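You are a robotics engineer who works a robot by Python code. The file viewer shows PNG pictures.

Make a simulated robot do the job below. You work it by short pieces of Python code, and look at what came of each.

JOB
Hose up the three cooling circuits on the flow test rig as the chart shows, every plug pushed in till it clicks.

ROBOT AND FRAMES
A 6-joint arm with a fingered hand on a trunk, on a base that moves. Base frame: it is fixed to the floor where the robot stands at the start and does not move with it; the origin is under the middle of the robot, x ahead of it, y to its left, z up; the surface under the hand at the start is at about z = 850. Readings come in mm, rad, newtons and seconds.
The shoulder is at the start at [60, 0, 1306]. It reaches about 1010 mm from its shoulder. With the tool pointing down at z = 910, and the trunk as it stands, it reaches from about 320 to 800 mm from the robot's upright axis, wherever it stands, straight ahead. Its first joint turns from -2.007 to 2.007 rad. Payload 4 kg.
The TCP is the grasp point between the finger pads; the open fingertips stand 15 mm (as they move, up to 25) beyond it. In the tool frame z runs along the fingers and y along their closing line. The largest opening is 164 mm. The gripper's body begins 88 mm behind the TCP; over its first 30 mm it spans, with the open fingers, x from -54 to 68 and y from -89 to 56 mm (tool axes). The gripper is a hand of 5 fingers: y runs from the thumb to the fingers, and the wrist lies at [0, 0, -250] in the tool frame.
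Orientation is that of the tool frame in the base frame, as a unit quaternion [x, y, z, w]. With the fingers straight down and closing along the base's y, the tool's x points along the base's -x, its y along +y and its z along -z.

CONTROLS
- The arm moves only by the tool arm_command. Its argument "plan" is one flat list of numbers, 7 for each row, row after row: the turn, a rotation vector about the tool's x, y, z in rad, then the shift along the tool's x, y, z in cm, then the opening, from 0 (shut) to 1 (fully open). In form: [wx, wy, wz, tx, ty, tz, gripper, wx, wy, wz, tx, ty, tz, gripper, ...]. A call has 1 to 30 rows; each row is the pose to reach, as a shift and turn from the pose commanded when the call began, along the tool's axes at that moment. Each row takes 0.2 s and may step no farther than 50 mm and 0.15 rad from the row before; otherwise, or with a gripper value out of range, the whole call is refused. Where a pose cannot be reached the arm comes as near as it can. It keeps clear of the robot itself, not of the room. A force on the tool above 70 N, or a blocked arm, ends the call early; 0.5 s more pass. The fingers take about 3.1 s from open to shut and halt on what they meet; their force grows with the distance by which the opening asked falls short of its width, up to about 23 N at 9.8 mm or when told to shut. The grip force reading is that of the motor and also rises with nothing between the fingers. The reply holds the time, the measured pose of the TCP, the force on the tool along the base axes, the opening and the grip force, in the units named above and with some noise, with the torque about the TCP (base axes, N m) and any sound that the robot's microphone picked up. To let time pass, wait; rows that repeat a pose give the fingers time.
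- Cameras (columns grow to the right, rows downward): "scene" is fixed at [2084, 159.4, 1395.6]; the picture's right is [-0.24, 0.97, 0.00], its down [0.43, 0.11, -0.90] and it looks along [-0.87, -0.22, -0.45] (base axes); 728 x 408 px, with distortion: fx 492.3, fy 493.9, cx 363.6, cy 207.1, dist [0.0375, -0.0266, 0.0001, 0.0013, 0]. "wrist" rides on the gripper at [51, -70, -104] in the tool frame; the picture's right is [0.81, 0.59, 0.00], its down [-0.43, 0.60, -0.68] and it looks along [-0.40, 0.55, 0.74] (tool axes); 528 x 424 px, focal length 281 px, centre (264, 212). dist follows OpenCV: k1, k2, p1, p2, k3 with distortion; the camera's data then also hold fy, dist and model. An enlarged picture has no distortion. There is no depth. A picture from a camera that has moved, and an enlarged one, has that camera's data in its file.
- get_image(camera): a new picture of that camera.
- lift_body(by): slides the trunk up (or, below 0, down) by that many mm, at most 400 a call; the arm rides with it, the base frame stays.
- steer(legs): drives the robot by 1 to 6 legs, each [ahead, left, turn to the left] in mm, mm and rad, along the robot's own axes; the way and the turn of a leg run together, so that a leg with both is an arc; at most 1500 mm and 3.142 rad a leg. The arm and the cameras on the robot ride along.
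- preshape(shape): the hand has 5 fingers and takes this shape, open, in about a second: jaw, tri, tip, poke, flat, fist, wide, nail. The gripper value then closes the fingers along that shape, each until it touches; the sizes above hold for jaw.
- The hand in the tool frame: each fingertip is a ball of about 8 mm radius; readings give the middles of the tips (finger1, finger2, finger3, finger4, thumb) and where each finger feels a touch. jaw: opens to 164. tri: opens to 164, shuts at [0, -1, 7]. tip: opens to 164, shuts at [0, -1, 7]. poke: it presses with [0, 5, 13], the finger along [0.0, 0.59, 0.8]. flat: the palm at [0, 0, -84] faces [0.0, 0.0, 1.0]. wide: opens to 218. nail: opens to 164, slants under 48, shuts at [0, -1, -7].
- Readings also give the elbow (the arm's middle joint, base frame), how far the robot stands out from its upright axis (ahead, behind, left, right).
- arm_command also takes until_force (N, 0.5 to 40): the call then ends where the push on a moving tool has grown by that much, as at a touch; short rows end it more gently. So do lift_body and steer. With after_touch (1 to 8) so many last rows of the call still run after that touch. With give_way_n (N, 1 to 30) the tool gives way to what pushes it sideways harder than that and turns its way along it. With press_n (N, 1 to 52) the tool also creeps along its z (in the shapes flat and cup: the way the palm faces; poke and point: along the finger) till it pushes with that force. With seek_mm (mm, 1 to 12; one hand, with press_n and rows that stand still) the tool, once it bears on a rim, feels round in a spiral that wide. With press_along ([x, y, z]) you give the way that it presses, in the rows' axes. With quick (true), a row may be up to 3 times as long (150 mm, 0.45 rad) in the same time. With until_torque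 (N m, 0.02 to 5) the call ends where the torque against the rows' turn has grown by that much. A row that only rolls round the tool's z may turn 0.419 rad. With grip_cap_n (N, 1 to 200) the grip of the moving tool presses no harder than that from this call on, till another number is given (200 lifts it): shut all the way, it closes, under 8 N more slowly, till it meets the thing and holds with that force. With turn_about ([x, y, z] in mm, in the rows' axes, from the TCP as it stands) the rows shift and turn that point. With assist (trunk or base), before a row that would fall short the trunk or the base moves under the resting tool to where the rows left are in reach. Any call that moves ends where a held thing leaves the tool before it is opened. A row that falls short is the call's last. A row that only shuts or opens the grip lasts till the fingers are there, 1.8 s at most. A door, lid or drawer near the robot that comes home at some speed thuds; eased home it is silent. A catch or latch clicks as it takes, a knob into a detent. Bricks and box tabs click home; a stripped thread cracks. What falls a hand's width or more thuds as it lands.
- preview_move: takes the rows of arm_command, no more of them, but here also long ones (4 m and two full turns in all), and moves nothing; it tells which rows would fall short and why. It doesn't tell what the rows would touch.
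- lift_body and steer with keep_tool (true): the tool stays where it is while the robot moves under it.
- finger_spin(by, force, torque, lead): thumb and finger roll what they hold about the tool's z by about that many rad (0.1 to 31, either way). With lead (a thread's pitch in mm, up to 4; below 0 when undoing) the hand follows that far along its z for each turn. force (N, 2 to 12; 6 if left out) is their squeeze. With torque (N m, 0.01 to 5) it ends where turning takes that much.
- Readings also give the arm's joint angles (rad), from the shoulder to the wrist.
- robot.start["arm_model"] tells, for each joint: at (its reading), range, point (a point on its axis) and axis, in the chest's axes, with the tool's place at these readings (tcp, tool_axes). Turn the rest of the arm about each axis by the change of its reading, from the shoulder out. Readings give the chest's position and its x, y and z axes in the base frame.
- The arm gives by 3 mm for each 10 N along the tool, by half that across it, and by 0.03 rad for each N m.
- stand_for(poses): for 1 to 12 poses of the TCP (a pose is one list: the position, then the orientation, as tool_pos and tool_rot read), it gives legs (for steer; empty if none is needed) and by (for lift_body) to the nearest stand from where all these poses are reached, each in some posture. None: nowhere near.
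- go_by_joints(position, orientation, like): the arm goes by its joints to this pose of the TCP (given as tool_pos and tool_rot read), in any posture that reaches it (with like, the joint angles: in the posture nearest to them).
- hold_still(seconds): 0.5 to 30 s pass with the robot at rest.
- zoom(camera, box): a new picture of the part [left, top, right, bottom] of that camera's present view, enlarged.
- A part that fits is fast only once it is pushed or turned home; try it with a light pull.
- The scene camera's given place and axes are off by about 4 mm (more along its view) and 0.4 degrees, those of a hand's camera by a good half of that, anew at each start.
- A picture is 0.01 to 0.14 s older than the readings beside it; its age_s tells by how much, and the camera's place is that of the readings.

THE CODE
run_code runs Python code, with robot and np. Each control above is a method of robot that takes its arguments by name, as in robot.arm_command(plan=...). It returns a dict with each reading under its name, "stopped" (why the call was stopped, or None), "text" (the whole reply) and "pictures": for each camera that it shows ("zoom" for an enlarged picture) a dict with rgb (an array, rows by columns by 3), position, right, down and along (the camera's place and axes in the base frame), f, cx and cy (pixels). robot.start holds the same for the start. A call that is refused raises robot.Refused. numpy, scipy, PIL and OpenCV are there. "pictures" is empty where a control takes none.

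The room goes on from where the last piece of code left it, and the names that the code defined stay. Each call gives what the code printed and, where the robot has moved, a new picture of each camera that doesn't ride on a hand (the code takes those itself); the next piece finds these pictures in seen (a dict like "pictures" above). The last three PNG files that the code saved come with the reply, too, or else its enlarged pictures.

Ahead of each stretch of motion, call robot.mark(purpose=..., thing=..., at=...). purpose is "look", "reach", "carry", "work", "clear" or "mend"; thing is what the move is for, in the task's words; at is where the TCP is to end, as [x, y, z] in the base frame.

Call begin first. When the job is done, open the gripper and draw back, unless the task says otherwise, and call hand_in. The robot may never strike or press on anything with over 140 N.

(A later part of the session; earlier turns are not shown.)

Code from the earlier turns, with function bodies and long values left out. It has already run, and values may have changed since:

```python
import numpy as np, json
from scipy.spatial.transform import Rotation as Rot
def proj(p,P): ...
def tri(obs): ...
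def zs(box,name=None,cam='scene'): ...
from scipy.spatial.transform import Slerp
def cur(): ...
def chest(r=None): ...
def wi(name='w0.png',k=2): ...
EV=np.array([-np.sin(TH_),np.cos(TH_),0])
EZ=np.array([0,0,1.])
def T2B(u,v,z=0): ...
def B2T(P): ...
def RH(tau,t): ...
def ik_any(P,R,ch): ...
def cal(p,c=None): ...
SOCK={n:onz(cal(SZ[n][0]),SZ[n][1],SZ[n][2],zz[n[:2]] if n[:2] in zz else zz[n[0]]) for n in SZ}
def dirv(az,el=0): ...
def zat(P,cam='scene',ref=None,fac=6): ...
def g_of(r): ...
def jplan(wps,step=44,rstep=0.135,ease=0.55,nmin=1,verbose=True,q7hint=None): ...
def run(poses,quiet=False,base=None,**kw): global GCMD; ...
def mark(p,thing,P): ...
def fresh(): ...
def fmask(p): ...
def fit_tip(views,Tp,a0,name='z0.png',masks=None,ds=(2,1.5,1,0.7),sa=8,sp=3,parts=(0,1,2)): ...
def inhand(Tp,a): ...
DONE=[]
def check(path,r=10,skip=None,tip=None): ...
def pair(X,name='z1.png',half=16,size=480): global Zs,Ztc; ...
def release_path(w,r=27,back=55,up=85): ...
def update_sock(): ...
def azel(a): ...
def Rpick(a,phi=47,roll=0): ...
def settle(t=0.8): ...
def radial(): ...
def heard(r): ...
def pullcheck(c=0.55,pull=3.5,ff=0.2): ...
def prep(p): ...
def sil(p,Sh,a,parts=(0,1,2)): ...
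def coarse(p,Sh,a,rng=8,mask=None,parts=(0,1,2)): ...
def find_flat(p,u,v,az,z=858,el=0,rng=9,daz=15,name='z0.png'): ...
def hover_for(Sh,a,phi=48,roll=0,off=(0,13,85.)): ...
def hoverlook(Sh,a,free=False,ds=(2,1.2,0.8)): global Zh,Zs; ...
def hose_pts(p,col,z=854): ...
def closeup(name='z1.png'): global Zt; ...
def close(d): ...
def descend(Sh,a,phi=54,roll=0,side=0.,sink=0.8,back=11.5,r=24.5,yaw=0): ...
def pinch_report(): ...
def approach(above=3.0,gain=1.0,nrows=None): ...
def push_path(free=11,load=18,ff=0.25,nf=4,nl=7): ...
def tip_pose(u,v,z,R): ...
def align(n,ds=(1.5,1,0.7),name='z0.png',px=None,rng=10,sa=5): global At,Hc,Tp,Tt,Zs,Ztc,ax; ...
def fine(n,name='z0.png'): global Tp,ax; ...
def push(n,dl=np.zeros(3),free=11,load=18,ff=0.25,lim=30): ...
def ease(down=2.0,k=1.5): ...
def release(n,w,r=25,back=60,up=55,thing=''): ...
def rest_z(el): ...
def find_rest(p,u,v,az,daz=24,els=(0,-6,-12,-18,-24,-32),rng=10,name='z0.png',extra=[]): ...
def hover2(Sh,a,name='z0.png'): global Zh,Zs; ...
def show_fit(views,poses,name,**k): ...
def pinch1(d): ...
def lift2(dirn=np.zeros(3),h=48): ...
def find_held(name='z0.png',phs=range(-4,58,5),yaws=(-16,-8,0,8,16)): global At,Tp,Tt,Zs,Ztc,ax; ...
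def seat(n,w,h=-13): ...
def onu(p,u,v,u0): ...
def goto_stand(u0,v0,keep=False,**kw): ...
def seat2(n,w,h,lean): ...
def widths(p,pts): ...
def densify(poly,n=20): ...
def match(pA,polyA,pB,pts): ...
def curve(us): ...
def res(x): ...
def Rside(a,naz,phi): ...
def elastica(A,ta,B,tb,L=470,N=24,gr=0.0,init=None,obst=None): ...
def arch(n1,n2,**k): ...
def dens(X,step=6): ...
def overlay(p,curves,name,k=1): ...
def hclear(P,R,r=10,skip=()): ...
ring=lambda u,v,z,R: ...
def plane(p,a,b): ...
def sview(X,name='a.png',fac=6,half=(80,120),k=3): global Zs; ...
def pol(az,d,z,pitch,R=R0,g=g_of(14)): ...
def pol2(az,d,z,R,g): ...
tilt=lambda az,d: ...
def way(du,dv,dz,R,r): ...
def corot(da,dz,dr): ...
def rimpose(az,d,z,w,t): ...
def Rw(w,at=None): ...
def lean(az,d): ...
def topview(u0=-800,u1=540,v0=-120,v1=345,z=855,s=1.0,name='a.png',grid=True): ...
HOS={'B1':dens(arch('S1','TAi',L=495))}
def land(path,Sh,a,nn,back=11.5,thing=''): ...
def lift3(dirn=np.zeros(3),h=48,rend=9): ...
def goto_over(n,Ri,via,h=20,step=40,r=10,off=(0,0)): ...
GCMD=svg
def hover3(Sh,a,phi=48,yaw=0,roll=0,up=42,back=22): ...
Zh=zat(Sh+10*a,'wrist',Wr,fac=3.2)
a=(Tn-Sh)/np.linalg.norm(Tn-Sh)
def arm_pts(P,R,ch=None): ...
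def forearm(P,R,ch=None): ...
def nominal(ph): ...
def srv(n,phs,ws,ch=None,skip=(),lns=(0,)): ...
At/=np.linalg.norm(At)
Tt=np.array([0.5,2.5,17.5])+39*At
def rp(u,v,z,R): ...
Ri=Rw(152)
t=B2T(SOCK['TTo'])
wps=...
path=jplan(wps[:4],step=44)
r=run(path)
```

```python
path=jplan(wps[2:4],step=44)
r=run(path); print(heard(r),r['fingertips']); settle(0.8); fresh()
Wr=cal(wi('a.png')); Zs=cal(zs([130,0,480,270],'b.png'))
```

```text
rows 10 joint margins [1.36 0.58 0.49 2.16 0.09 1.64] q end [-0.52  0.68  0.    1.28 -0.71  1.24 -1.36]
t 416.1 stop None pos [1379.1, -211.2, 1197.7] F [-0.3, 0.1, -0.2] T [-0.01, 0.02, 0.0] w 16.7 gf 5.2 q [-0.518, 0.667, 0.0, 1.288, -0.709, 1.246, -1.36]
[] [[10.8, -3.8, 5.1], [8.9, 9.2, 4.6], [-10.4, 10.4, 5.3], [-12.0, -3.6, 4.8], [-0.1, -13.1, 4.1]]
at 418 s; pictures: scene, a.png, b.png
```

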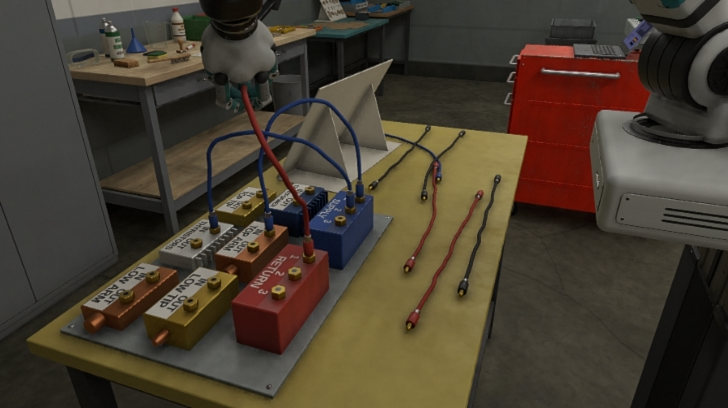

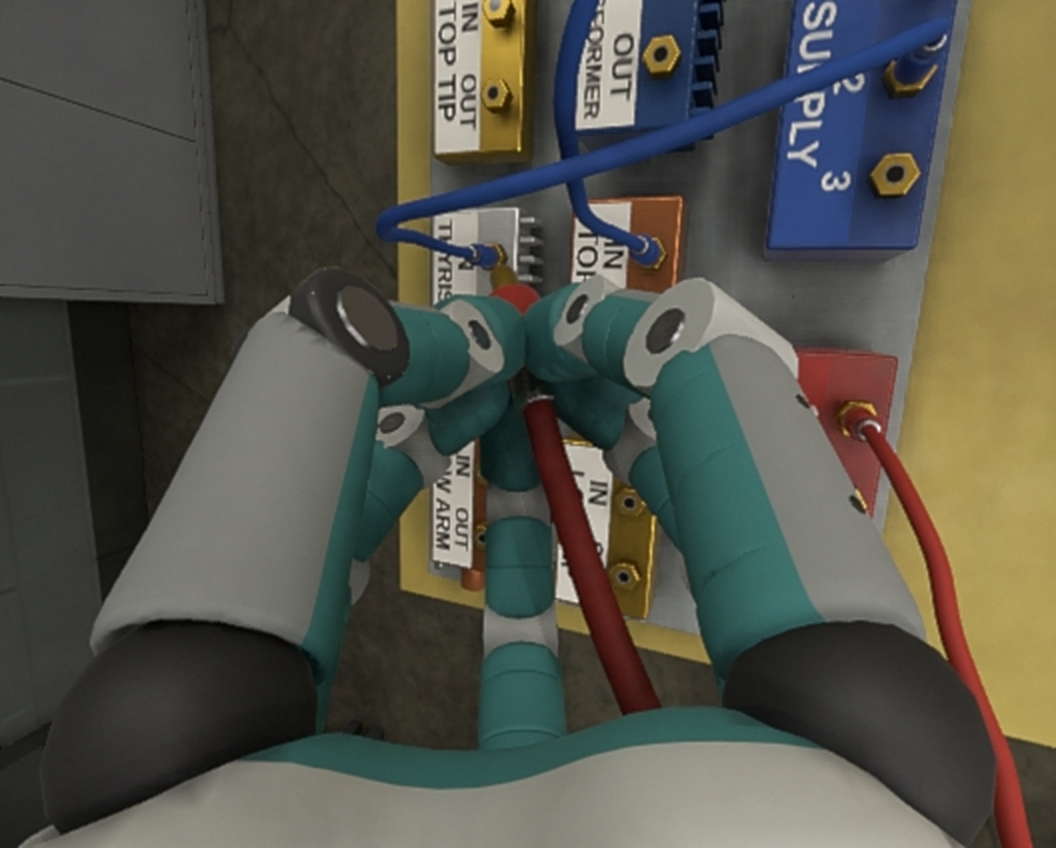

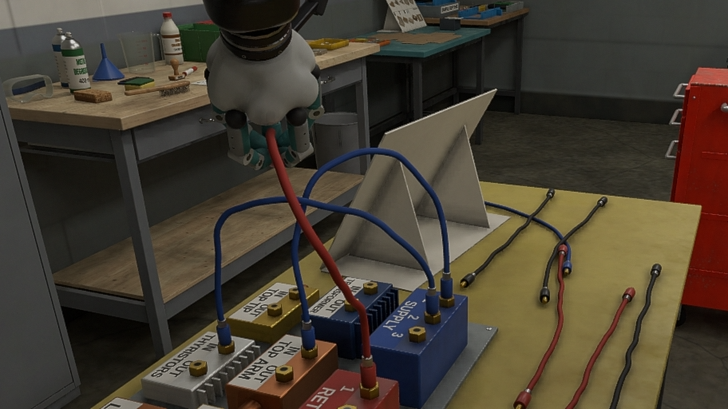

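```python
polyS=[(432,290),(428,275),(420,260),(395,238),(370,218),(335,208),(300,201),(265,200),(235,207),(222,215),(218,228),(217,260),(221,320)]
pts=[(x/2,y/2) for x,y in [(900,42),(800,85),(700,122),(600,160),(500,187),(420,207),(386,223),(410,238),(450,247)]]
Cb=match(Zs,polyS,Wr,pts)
polyS1=[(308,322),(300,285),(295,250),(300,215),(309,185),(325,166),(350,154),(375,150)]
Cb1=match(Zs,polyS1,Wr,[(x/2,y/2) for x,y in [(620,235),(588,218),(574,185),(566,120),(566,60),(582,5)]])
```

```text
(450.0, 21.0) [ 130.7    15.56 1047.75] 0.12 [406. 246.]
(400.0, 42.5) [ 157.21  -19.8  1090.03] 0.16 [369. 217.]
(350.0, 61.0) [ 169.76  -51.42 1100.82] 0.12 [340. 209.]
(300.0, 80.0) [ 182.39  -85.23 1108.81] 0.3 [309. 202.]
(250.0, 93.5) [ 190.1  -123.94 1110.55] 0.23 [277. 199.]
(210.0, 103.5) [ 170.3  -242.25  978.77] 0.03 [218. 280.]
(193.0, 111.5) [ 193.45 -213.86 1058.35] 0.02 [218. 232.]
(205.0, 119.0) [ 207.34 -171.7  1100.86] 0.08 [235. 207.]
(225.0, 123.5) [ 195.44 -223.45  971.03] 0.0 [220. 295.]
(310.0, 117.5) [ 211.66  -71.17 1129.69] 0.0 [305. 194.]
(294.0, 109.0) [ 193.82 -102.43 1058.23] 0.18 [295. 244.]
(287.0, 92.5) [ 175.11 -115.62 1040.41] 0.01 [295. 251.]
(283.0, 60.0) [ 169.31  -97.14 1113.97] 0.1 [305. 194.]
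(283.0, 30.0) [ 156.37  -92.37 1130.33] 0.19 [313. 178.]
(291.0, 2.5) [ 146.28  -84.43 1140.91] 0.25 [323. 168.]
at 418 s; pictures: none, as the robot has not moved
```

```python
def poly(*pts): return dens(np.array([T2B(*p) if len(p)==3 and p[2]>800 and not isinstance(p,np.ndarray) else p for p in pts]))
F36=lambda n:SOCK[n]+36*EZ
HOS['B2']=poly(F36('S2'),(112,33,1015),(131,16,1048),(157,-20,1090),(170,-51,1101),(182,-85,1109),(190,-124,1110),(197,-172,1098),(193,-214,1058),(195,-223,971),F36('THi'))
HOS['B1']=poly(F36('TAi'),(188,-103,1000),(178,-110,1050),(169,-99,1110),(156,-92,1130),(146,-84,1143),(110,-45,1168),(75,-5,1140),(55,28,1070),F36('S1'))
t=B2T(SOCK['TTo'])
wps=[rp(185,-160,1188,RH(212,34)),rp(105,-195,1135,lean(90,14)*RH(180,0)),tip_pose(t[0],t[1]+5,t[2]+60,lean(90,2)*Ri)]
path=jplan(wps,step=36); check(path)
print([(hclear(P,R,10,('Rd1',))['B2'][0],int(np.linalg.norm(HOS['B2']-P-R.apply(Tt),axis=1).min())) for P,R,g in path])
r=run(path); print(heard(r),r['fingertips']); settle(0.8); fresh()
Wr=cal(wi('a.png')); Zs=cal(zs([130,60,430,290],'b.png'))
```

```text
rows 17 joint margins [1.45 1.   0.7  2.15 0.17 1.41] q end [ 0.16  1.22  0.    0.74  0.55  1.09 -1.5 ]
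min clearance (85, 'TR') at row 17 of 17
[(93, 65), (86, 63), (76, 66), (64, 72), (52, 81), (48, 88), (48, 93), (50, 97), (54, 100), (59, 104), (66, 108), (69, 112), (70, 115), (73, 119), (78, 121), (83, 121), (85, 121)]
t 423.0 stop None pos [1170.6, -331.1, 1009.6] F [0.5, 0.6, 0.1] T [0.03, 0.01, 0.0] w 15.5 gf 5.2 q [0.159, 1.192, 0.0, 0.778, 0.553, 1.066, -1.511]
[] [[10.8, -3.8, 5.1], [8.9, 9.2, 4.6], [-10.4, 10.4, 5.3], [-10.6, -3.5, 5.0], [-0.6, -12.2, 4.4]]
at 423 s; pictures: scene, a.png, b.png
```

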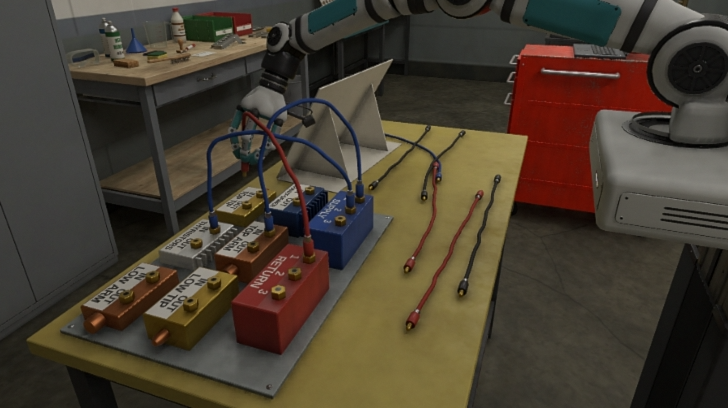

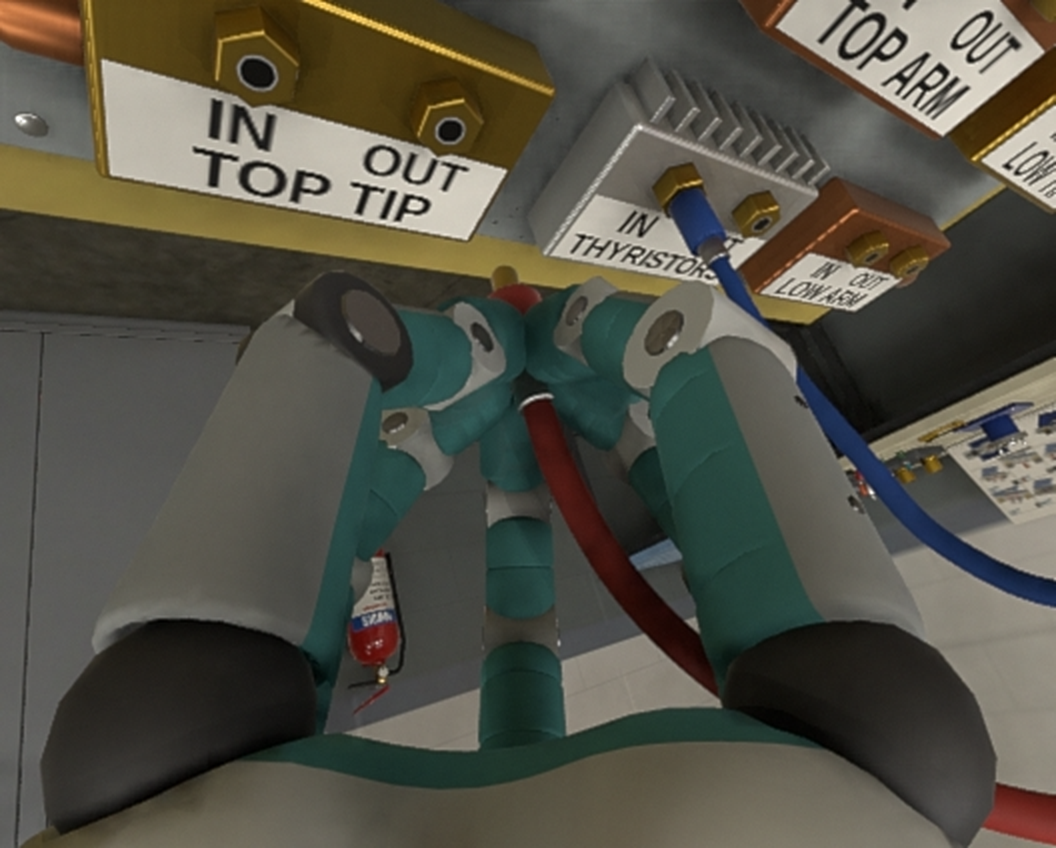

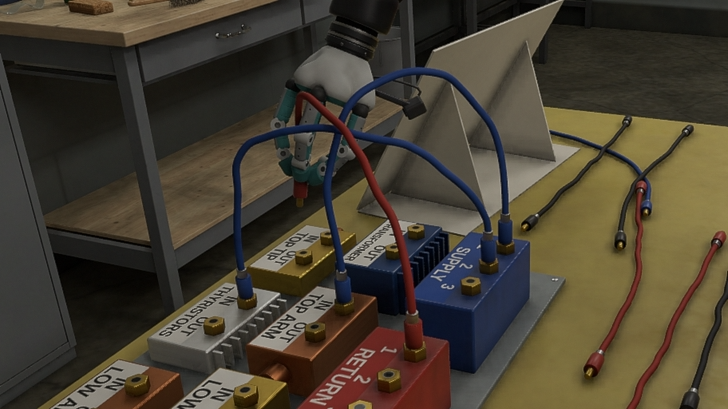

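```python
P,R=fresh(); X=P+R.apply(Tt); a_=R.apply(At)
Ztc=zat(X,'wrist',Wr,fac=3.5); Zs=zat(X)
o=[coarse(p,X-39*a_,a_,7,fmask(p),parts=(1,2)) for p in (Zs,Ztc)]; X,e=tri([(p,*(proj(p,X)+D)) for p,(D,_) in zip((Zs,Ztc),o)]); print(e)
Tp,ax=fit_tip([Zs,Ztc],X,a_,ds=(1.5,1,0.7),parts=(1,2),sa=6); Tt,At=inhand(Tp,ax); pinch_report(); print(azel(ax))
Hc=SOCK['TTo'].copy()
for gain in (0.5,1):
    pa=approach(14,gain); P,R,_=pa[-1]; print(gain,[round(ik_any(P-EZ*h,R,chest())[1],2) for h in (0,25,45)],forearm(P-27*EZ,R))
```

```text
[0.3538245679138877, 0.3538245679138815]
tip [  73.43 -223.34  962.7 ] axis(uvz) [ 0.05 -0.11 -0.99] res 0.15 [87, 34] | tool: shoulder [ 1.8   5.08 12.87] axis [-0.07 -0.4   0.91] phi 23.6
spacing 19.3 behind shoulder 9.0 axis outside pinch by -1.2 side 3.1
(np.float64(294.31999045520877), np.float64(-83.21735951241939))
0.5 [np.float64(0.27), np.float64(0.27), np.float64(0.27)] (0.27, {'B1': 50, 'B2': 145, 'Rd1': 187, 'chart': 63})
1 [-9, -9, -9] (-9.0, {'B1': 37, 'B2': 134, 'Rd1': 171, 'chart': 72})
at 423 s; pictures: z0.png
```

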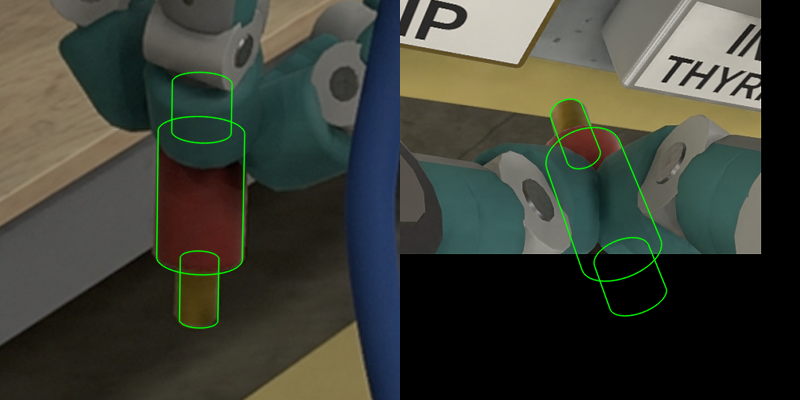

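```python
def goto_tip(tg,Ri,fs=(0.1,0.3,0.55,0.78,0.93,1.0)):
    P0,R0=cur(); sl=Slerp([0,1],Rot.concatenate([R0,Ri])); T0=P0+R0.apply(Tt)
    return [(T0+(tg-T0)*f-sl(min(1,f*1.15)).apply(Tt),sl(min(1,f*1.15)),GCMD) for f in fs]
Ri=lean(90,1.5)*Rw(147); pa=goto_tip(Hc+14*EZ,Ri); P,R,_=pa[-1]; print([round(ik_any(P-EZ*h,R,chest())[1],2) for h in (0,25,45)],forearm(P-27*EZ,R))
r=run(pa); print(r['fingertips']); settle(0.8); d=align('TTo'); print(azel(ax))
```

```text
[np.float64(0.29), np.float64(0.3), np.float64(0.3)] (0.3, {'B1': 47, 'B2': 142, 'Rd1': 189, 'chart': 73})
t 424.4 stop None pos [1171.9, -341.9, 960.7] F [0.3, -0.1, 0.0] T [-0.03, 0.0, 0.03] w 15.5 gf 4.8 q [0.133, 1.381, 0.0, 0.531, 0.459, 1.133, -1.335]
[[10.8, -3.8, 5.1], [8.9, 9.2, 4.6], [-10.4, 10.4, 5.3], [-10.6, -3.5, 5.0], [-0.6, -12.2, 4.4]]
coarse 3.18 (-4, 8) 0.05
tip [  70.46 -233.72  909.77] axis(uvz) [-0.08 -0.13 -0.99] res 0.19 [90, 38] | tool: shoulder [ 3.    2.42 14.68] axis [-0.2  -0.41  0.89] phi 24.8
spacing 19.3 behind shoulder 11.0 axis outside pinch by -2.6 side 5.9
hole [  74.08 -226.82  898.23] vs map [0.99 0.26 0.73] e 0.46 r,score [(5.24, 0.33), (5.32, 0.49)] | hole-tip [  3.62   6.9  -11.54] tilt 8.9
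(np.float64(238.54485143656873), np.float64(-81.12541909500358))
at 424 s; pictures: scene, z0.png
```

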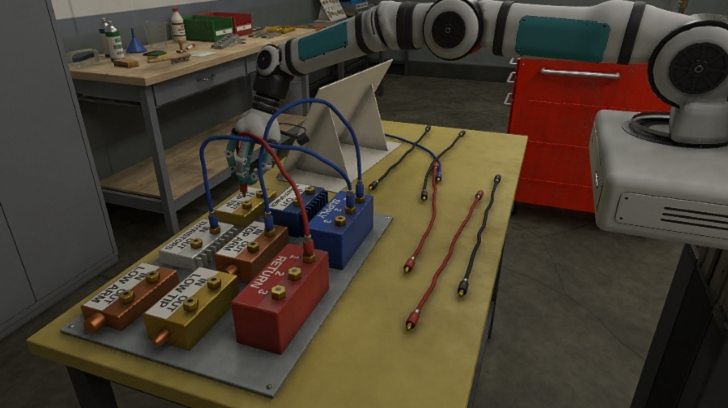

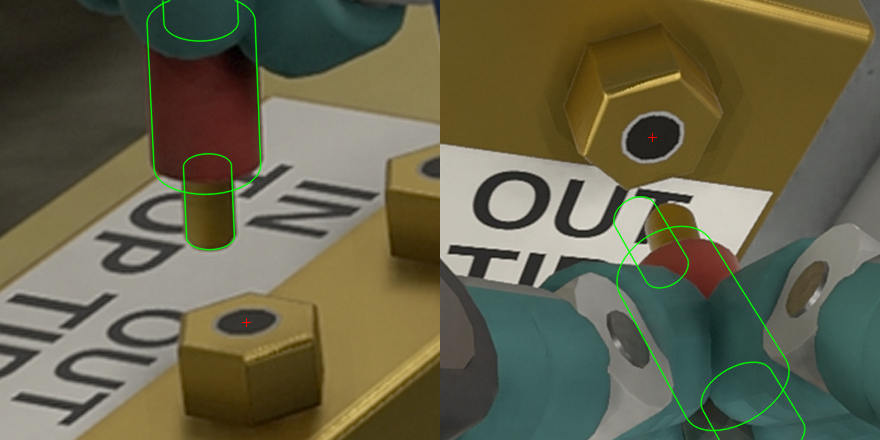

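```python
def untile(p,x,y):
    M=(Tp+Hc)/2+10*EZ; c=proj(p,M); sc=p['f']/((M-p['position'])@p['along']); hh=34*sc; k=440/(2*hh); return (x/k+c[0]-hh,y/k+c[1]-hh)
px=[untile(Zs,210,241),untile(Ztc,229,218)]
Tt=np.array([1.0,4.0,14.0])+39*np.array([-0.05,-0.41,0.91]); At=np.array([-0.05,-0.41,0.91]); At/=np.linalg.norm(At)
d=align('TTo',px=px,ds=(0.9,0.7,0.6),sa=3); print(azel(ax))
```

```text
e [0.43400729823419953, 0.4340072982341488]
tip [  74.2 -231.1  911.7] axis(uvz) [ 0.03 -0.06 -1.  ] res 0.15 [92, 28] | tool: shoulder [ 2.56  3.13 12.44] axis [-0.08 -0.37  0.93] phi 21.7
spacing 19.3 behind shoulder 9.1 axis outside pinch by -3.4 side 4.0
hole [  74.08 -226.82  898.23] vs map [0.99 0.26 0.73] e 0.46 r,score [(5.24, 0.33), (5.32, 0.49)] | hole-tip [ -0.12   4.28 -13.46] tilt 3.6
(np.float64(297.3149346593296), np.float64(-86.37358837730493))
at 424 s; pictures: z0.png
```

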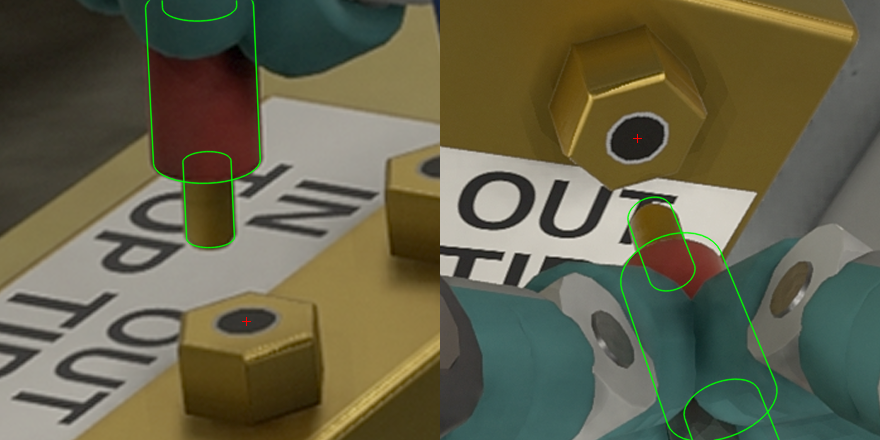

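```python
pa=approach(3.0,0.4); P,R,_=pa[-1]; print([round(ik_any(P-EZ*h,R,chest())[1],2) for h in (0,15,33)])
r=run(pa); settle(0.7); pair(Hc+5*EZ); dl=fine('TTo')
```

```text
[np.float64(0.24), np.float64(0.24), np.float64(0.23)]
t 425.2 stop None pos [1172.6, -337.3, 949.2] F [-0.5, 1.2, 0.0] T [-0.03, 0.02, 0.01] w 15.5 gf 4.7 q [0.129, 1.414, 0.0, 0.49, 0.44, 1.155, -1.314]
tip [  74.71 -225.73  900.3 ] axis(uvz) [ 0.09  0.02 -1.  ] res 0.14 [79, 22] | tool: shoulder [-1.3   3.26 12.93] axis [ 0.   -0.34  0.94] phi 19.8
hole-tip [-0.63 -1.08 -2.06]
at 425 s; pictures: scene, z1.png, z0.png
```

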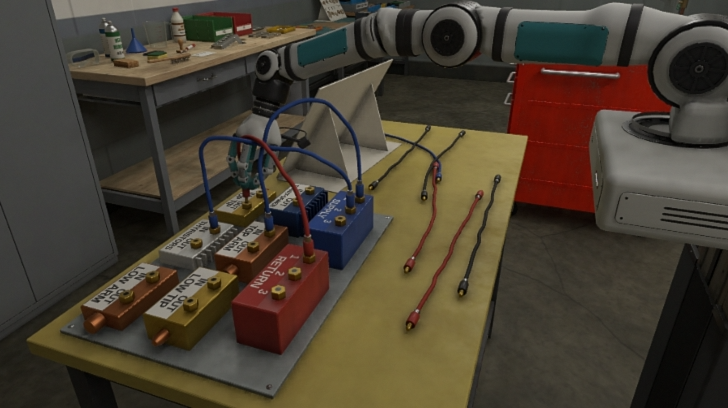

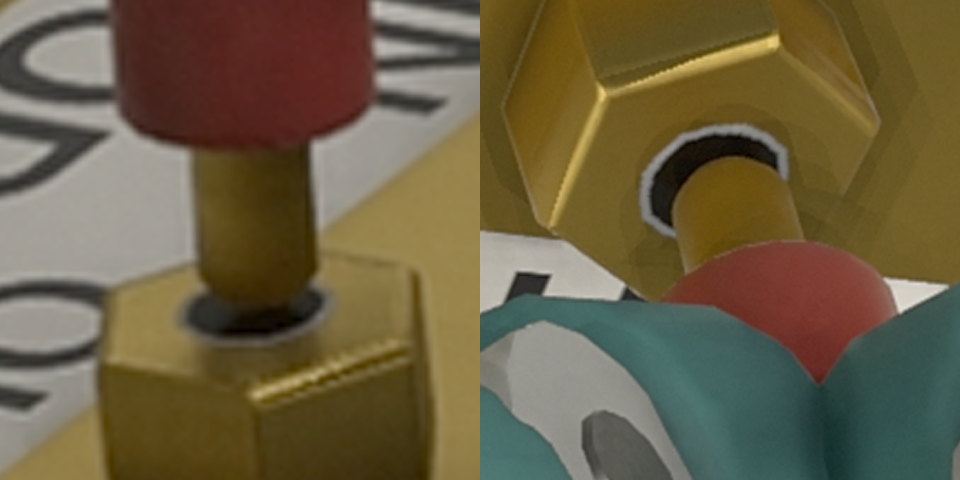

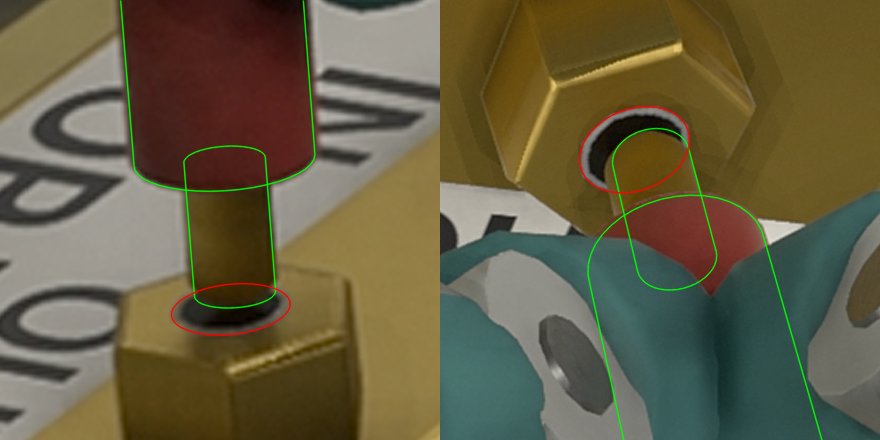

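```python
mark('work','red plug into TOP TIP OUT',cur()[0]-20*EZ)
r=push('TTo',np.r_[dl[:2]*0.7,0],free=11,load=20,ff=0.08)
```

```text
t 428.5 stop stopped in row 8: the held thing left the tool; the commanded pose is now the measured one pos [1172.6, -339.6, 938.2] F [1.6, 0.2, 2.5] T [0.0, -0.01, 0.07] w 15.5 gf 4.7 q [0.131, 1.447, 0.0, 0.456, 0.445, 1.155, -1.319]
HEARD [] moved [  0.3  -2.3 -11. ] [[10.8, -3.8, 5.1], [9.1, 9.6, 6.1], [-9.4, 10.4, 5.1], [-11.3, -3.1, 4.8], [-0.6, -12.2, 4.4]] [[7.5, -1.7, 7.5], [8.4, 6.2, 9.8], None, [-7.4, -1.5, 7.7], None]
at 429 s; pictures: scene, z1.png
```

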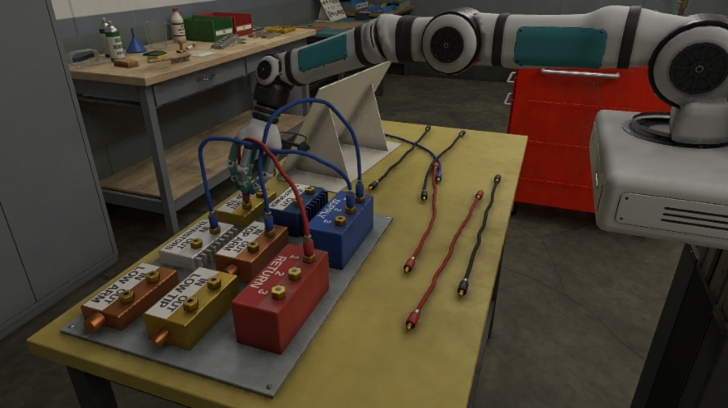

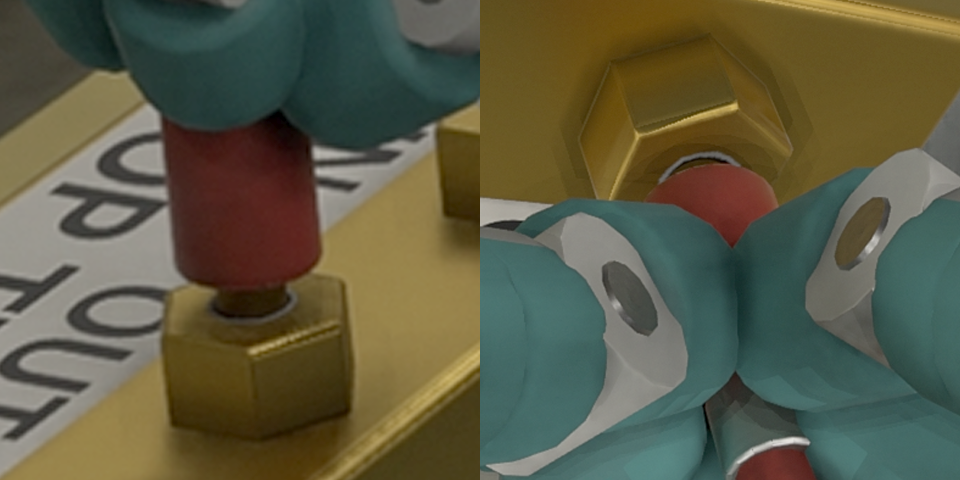

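```python
P0,R0=cur(); rd=radial()
path=[(P0-(EZ+0.08*rd)*z,R0,GCMD) for z in np.linspace(3,21,7)]
r=run(path,until_force=28,give_way_n=2); print('HEARD',heard(r),'moved',cur()[0]-P0,r['fingertips']); pair(Hc+8*EZ,half=28)
```

```text
t 432.8 stop None pos [1172.1, -338.7, 932.0] F [2.6, 0.9, 22.5] T [-0.12, -0.19, 0.02] w 15.8 gf 4.8 q [0.133, 1.457, 0.0, 0.463, 0.459, 1.131, -1.335]
HEARD ['heard: snap'] moved [-0.5  0.9 -6.2] [[11.2, -2.9, 5.0], [9.6, 11.4, 4.4], [-9.3, 11.1, 5.0], [-11.2, -2.0, 4.0], [0.1, -11.0, 4.0]]
at 433 s; pictures: scene, z1.png
```

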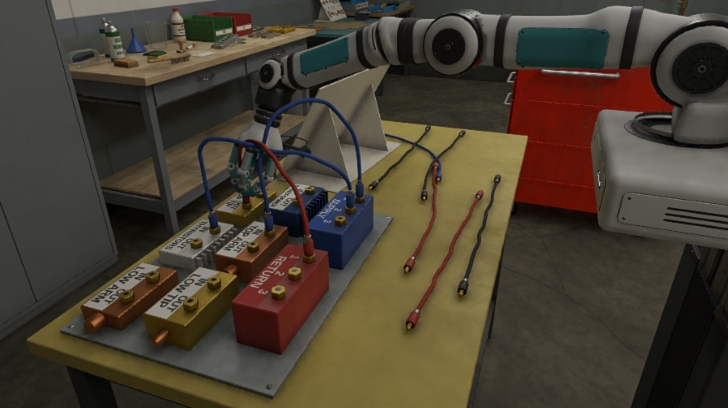

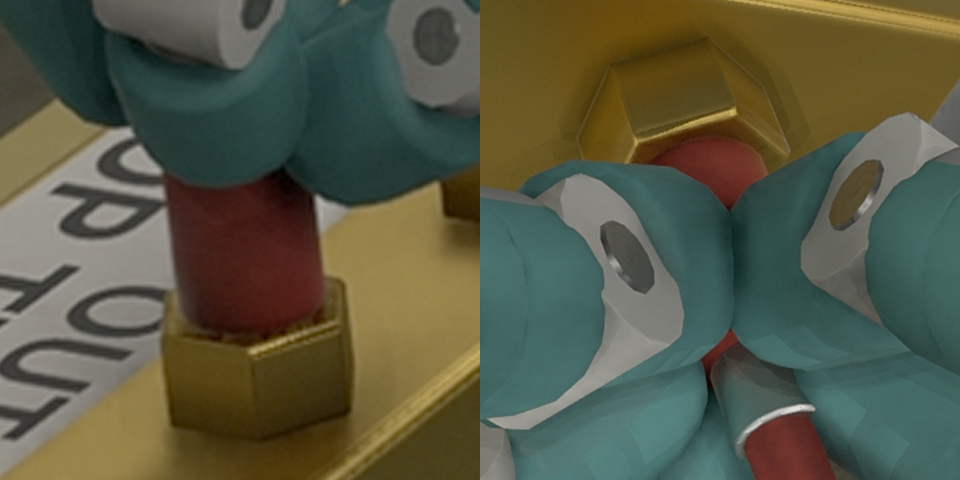

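```python
r=pullcheck(c=0.75,pull=4.5,ff=0.05); pair(Hc+8*EZ,half=28); Zs=cal(zs([180,90,330,240],'b.png')); wi('a.png'); P0,R0=fresh(); print(R0.inv().apply(F36('TTo')-P0))
```

```text
t 436.5 stop None pos [1172.9, -338.3, 935.2] F [1.0, -1.2, -5.4] T [0.01, 0.09, 0.02] w 15.1 gf 4.7 q [0.129, 1.424, 0.0, 0.504, 0.447, 1.131, -1.328]
moved [0.8 0.4 3.2] []
[ 0.43  5.31 12.06]
at 438 s; pictures: scene, z1.png, b.png, a.png
```

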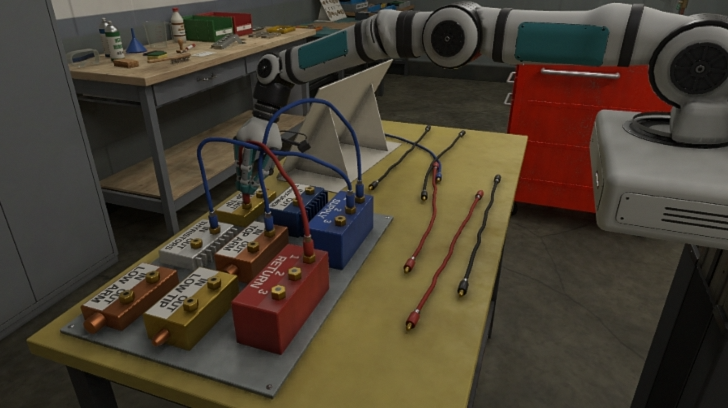

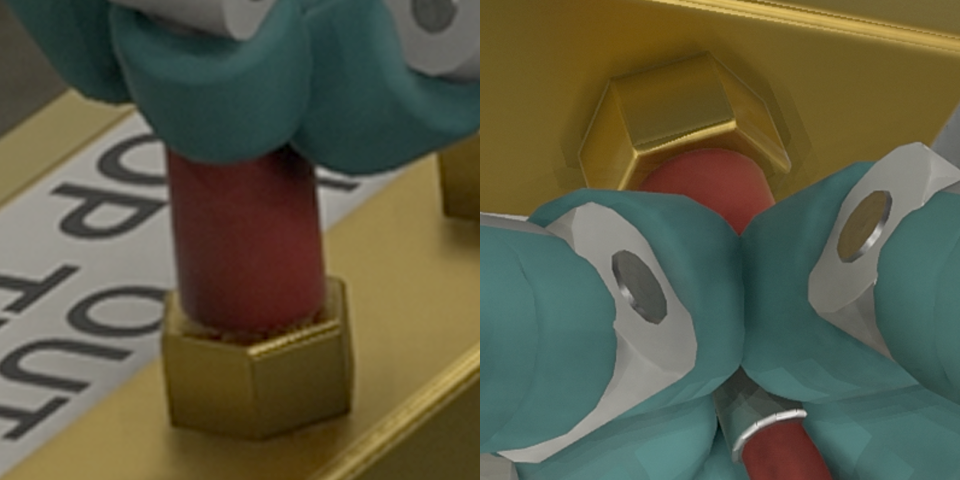

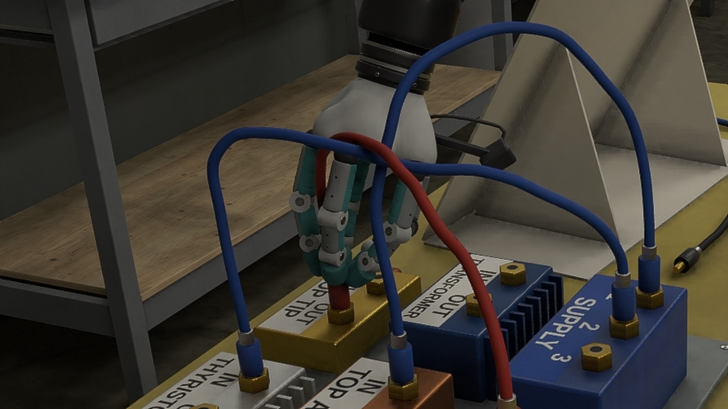

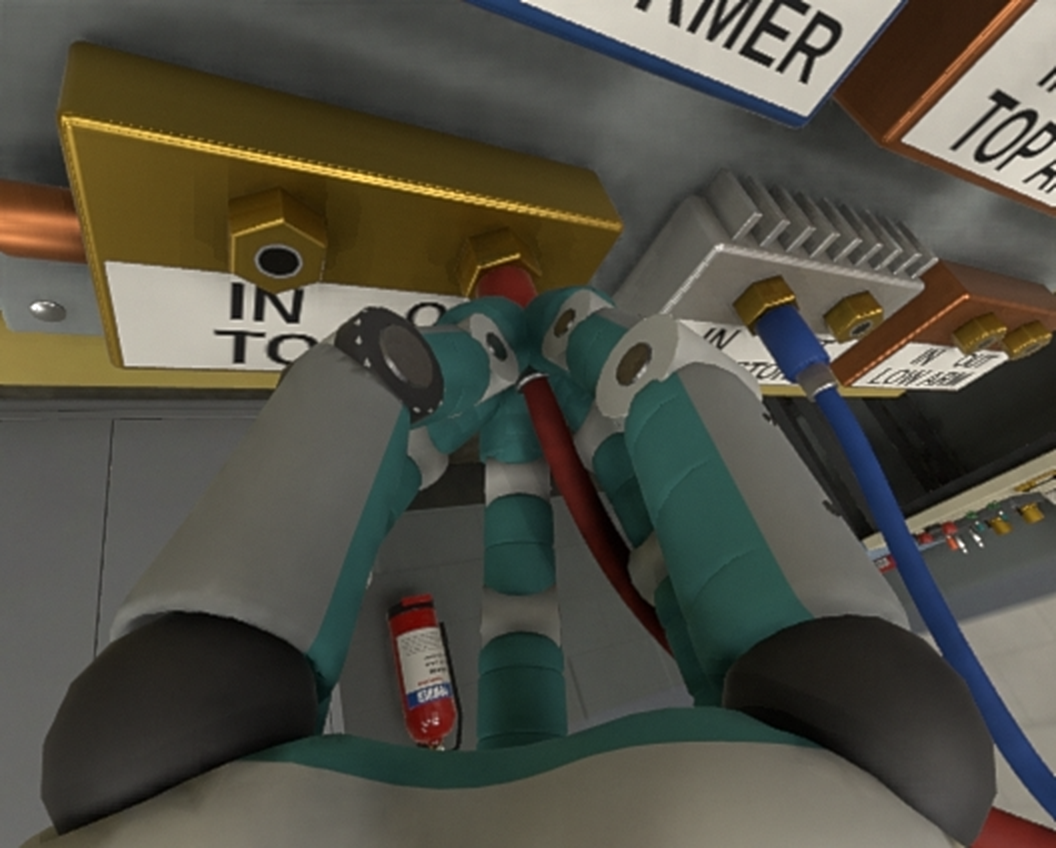

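```python
DONE.append('TTo')
P0,R0=cur(); mark('clear','red hose at TOP TIP OUT',P0+dirv(150)*60+20*EZ)
run([(P0-3*EZ,R0,g_of(34))],grip_cap_n=200)
w=azel(R0.apply([0,-1,0]))[0]; print(w)
path=[(P0+dirv(w+max(0,d-30)*0.25)*d+EZ*(-2+d*0.25),lean(w+10,-d*0.08)*R0,g_of(36)) for d in range(5,66,5)]
check(path,skip='TTo'); print([round(ik_any(P,R,chest())[1],2) for P,R,g in path[::3]],forearm(*path[-1][:2]))
r=run(path,until_force=5); print(heard(r)); settle(0.6); fresh()
Wr=cal(wi('a.png')); Zs=cal(zs([150,60,400,260],'b.png'))
```

```text
t 439.8 stop None pos [1174.0, -336.3, 935.7] F [-0.6, 0.2, 0.7] T [0.01, 0.01, 0.0] w 55.4 gf 0.0 q [0.129, 1.419, 0.0, 0.518, 0.452, 1.122, -1.333]
147.65225019169552
min clearance (18, 'TR') at row 6 of 13
[np.float64(0.28), np.float64(0.3), np.float64(0.32), np.float64(0.31), np.float64(0.3)] (0.3, {'B1': 94, 'B2': 189, 'Rd1': 235, 'chart': 55})
t 443.4 stop None pos [1114.6, -308.0, 955.7] F [-0.3, 0.1, -0.1] T [0.01, 0.02, -0.01] w 56.8 gf 0.1 q [0.19, 1.304, 0.0, 0.667, 0.365, 1.119, -1.367]
[]
at 443 s; pictures: scene, a.png, b.png
```

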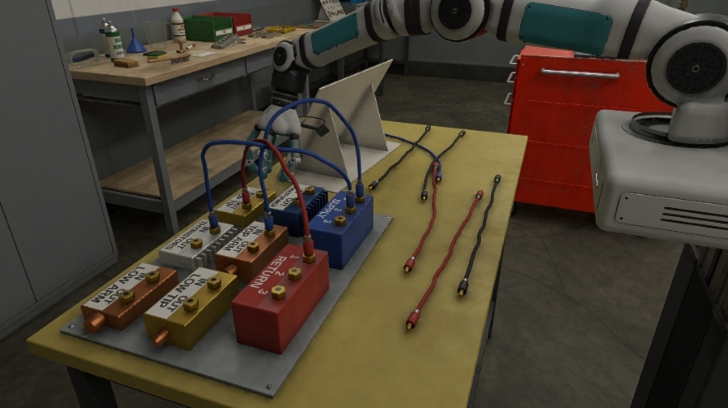

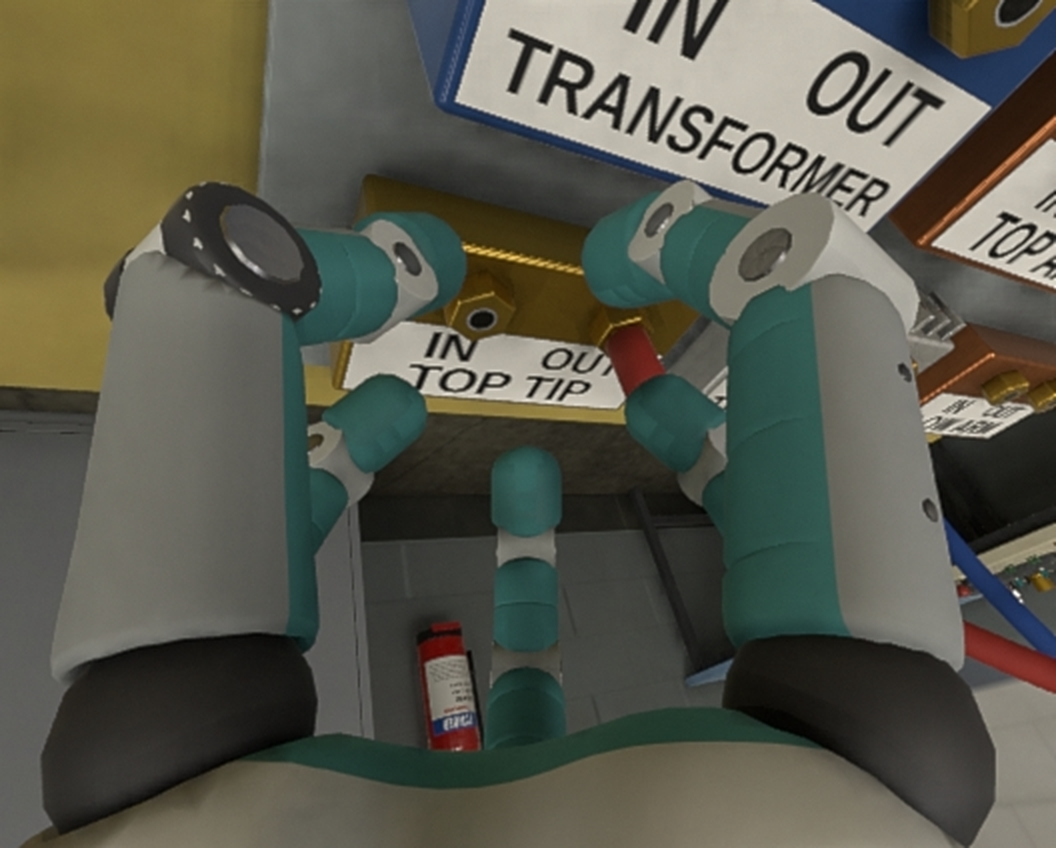

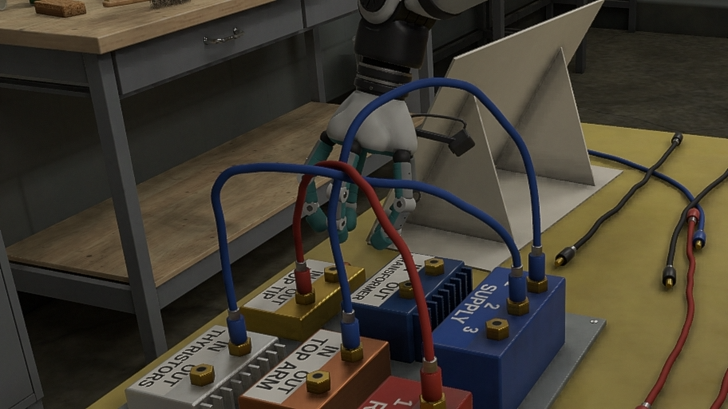

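```python
HOS['Rd1']=poly(F36('TTo'),(78,-222,985),(105,-190,1050),(148,-143,1086),(190,-100,1100),(235,-45,1078),(275,12,1035),F36('R1'))
HOS['B2']=poly(F36('S2'),(112,33,1015),(131,16,1048),(160,-20,1082),(175,-51,1090),(190,-85,1094),(200,-124,1098),(205,-172,1090),(197,-214,1052),(195,-223,971),F36('THi'))
overlay(Zs,[(HOS['B1'][::3],(0,255,0)),(HOS['B2'][::3],(255,255,0)),(HOS['Rd1'][::3],(255,255,255))],'b.png',2)
Zs=zat(T2B(120,171,858)); x=find_flat(Zs,113,172,0); Sh,a=T2B(x[0],x[1],858),dirv(x[2])
Ph,Rp=hover3(Sh,a,52); P0,R0=cur()
wps=[(T2B(-25,-135,1030),RH(140,-6),g_of(26)),(T2B(-48,10,1075),RH(135,0),g_of(24)),(T2B(-45,150,1065),RH(95,10),g_of(28)),(T2B(30,185,990),RH(20,32),g_of(32)),(Ph,Rp,g_of(34))]
path=jplan(wps); check(path)
def report(path,r=30,skip=(),every=1):
    hc=[hclear(P,R,max(10,8+82*g),skip) for P,R,g in path]; fa=[forearm(P,R)[1] for P,R,g in path[::2]]
    print({k:(min(c[k][0] for c in hc),min(c[k][1] for c in hc)) for k in hc[0]},'forearm',{k:min(c[k] for c in fa) for k in fa[0] if k not in skip})
report(path)
```

```text
plug shoulder u,v,az,z,el [120.   173.8   -0.14 858.     0.01] res 0.14 [98]
rows 27 joint margins [1.58 0.67 0.42 1.88 0.29 1.67] q end [0.32 0.73 0.   2.15 0.98 0.78 0.36]
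min clearance (27, 'TR') at row 1 of 27
{'B1': (43, 67), 'B2': (64, 71), 'Rd1': (30, 161)} forearm {'B1': 98, 'B2': 183, 'Rd1': 172, 'chart': 63}
at 443 s; pictures: b.png, z0.png
```

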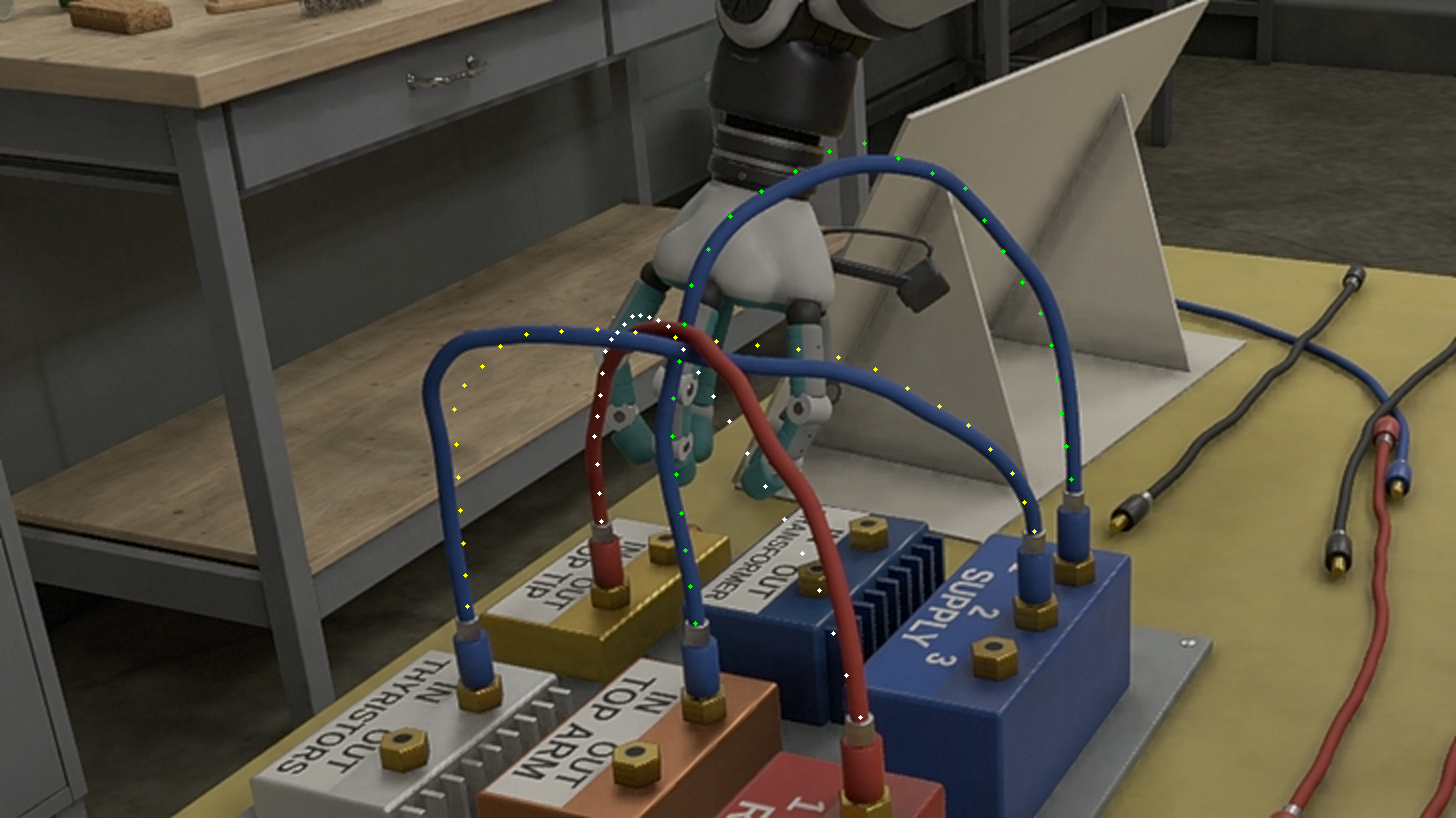

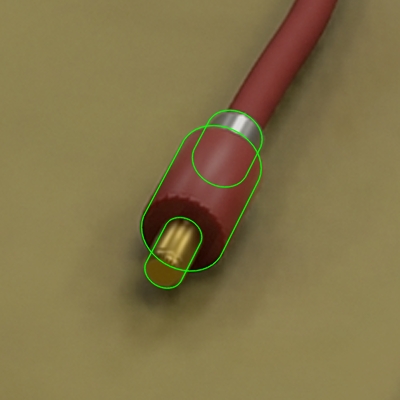

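```python
def hoverflat(Sh,a,name='z0.png'):
    global Wr,Zh,Zs
    settle(0.7); fresh(); Wr=cal(wi('a.png')); Zh=zat(Sh+10*a,'wrist',Wr,fac=3.2); Zs=zat(Sh)
    x=find_flat(Zh,*B2T(Sh)[:2],azel(a)[0],rng=7,daz=9,name=None); Sh,a=T2B(x[0],x[1],858),dirv(x[2]); show_fit([Zh,Zs],[(Sh,a)]*2,name); return Sh,a
mark('reach','red hose 2, first plug',Ph)
r=run(path); print(heard(r)); Sh,a=hoverflat(Sh,a)
```

```text
t 449.8 stop None pos [1243.0, 54.4, 917.7] F [0.6, -0.2, 0.0] T [-0.02, 0.0, 0.0] w 51.6 gf 0.1 q [0.323, 0.733, 0.0, 2.145, 0.972, 0.784, 0.356]
[]
plug shoulder u,v,az,z,el [119.15 171.42 359.01 858.    -0.  ] res 0.18 [142]
at 450 s; pictures: scene, a.png, z0.png
```

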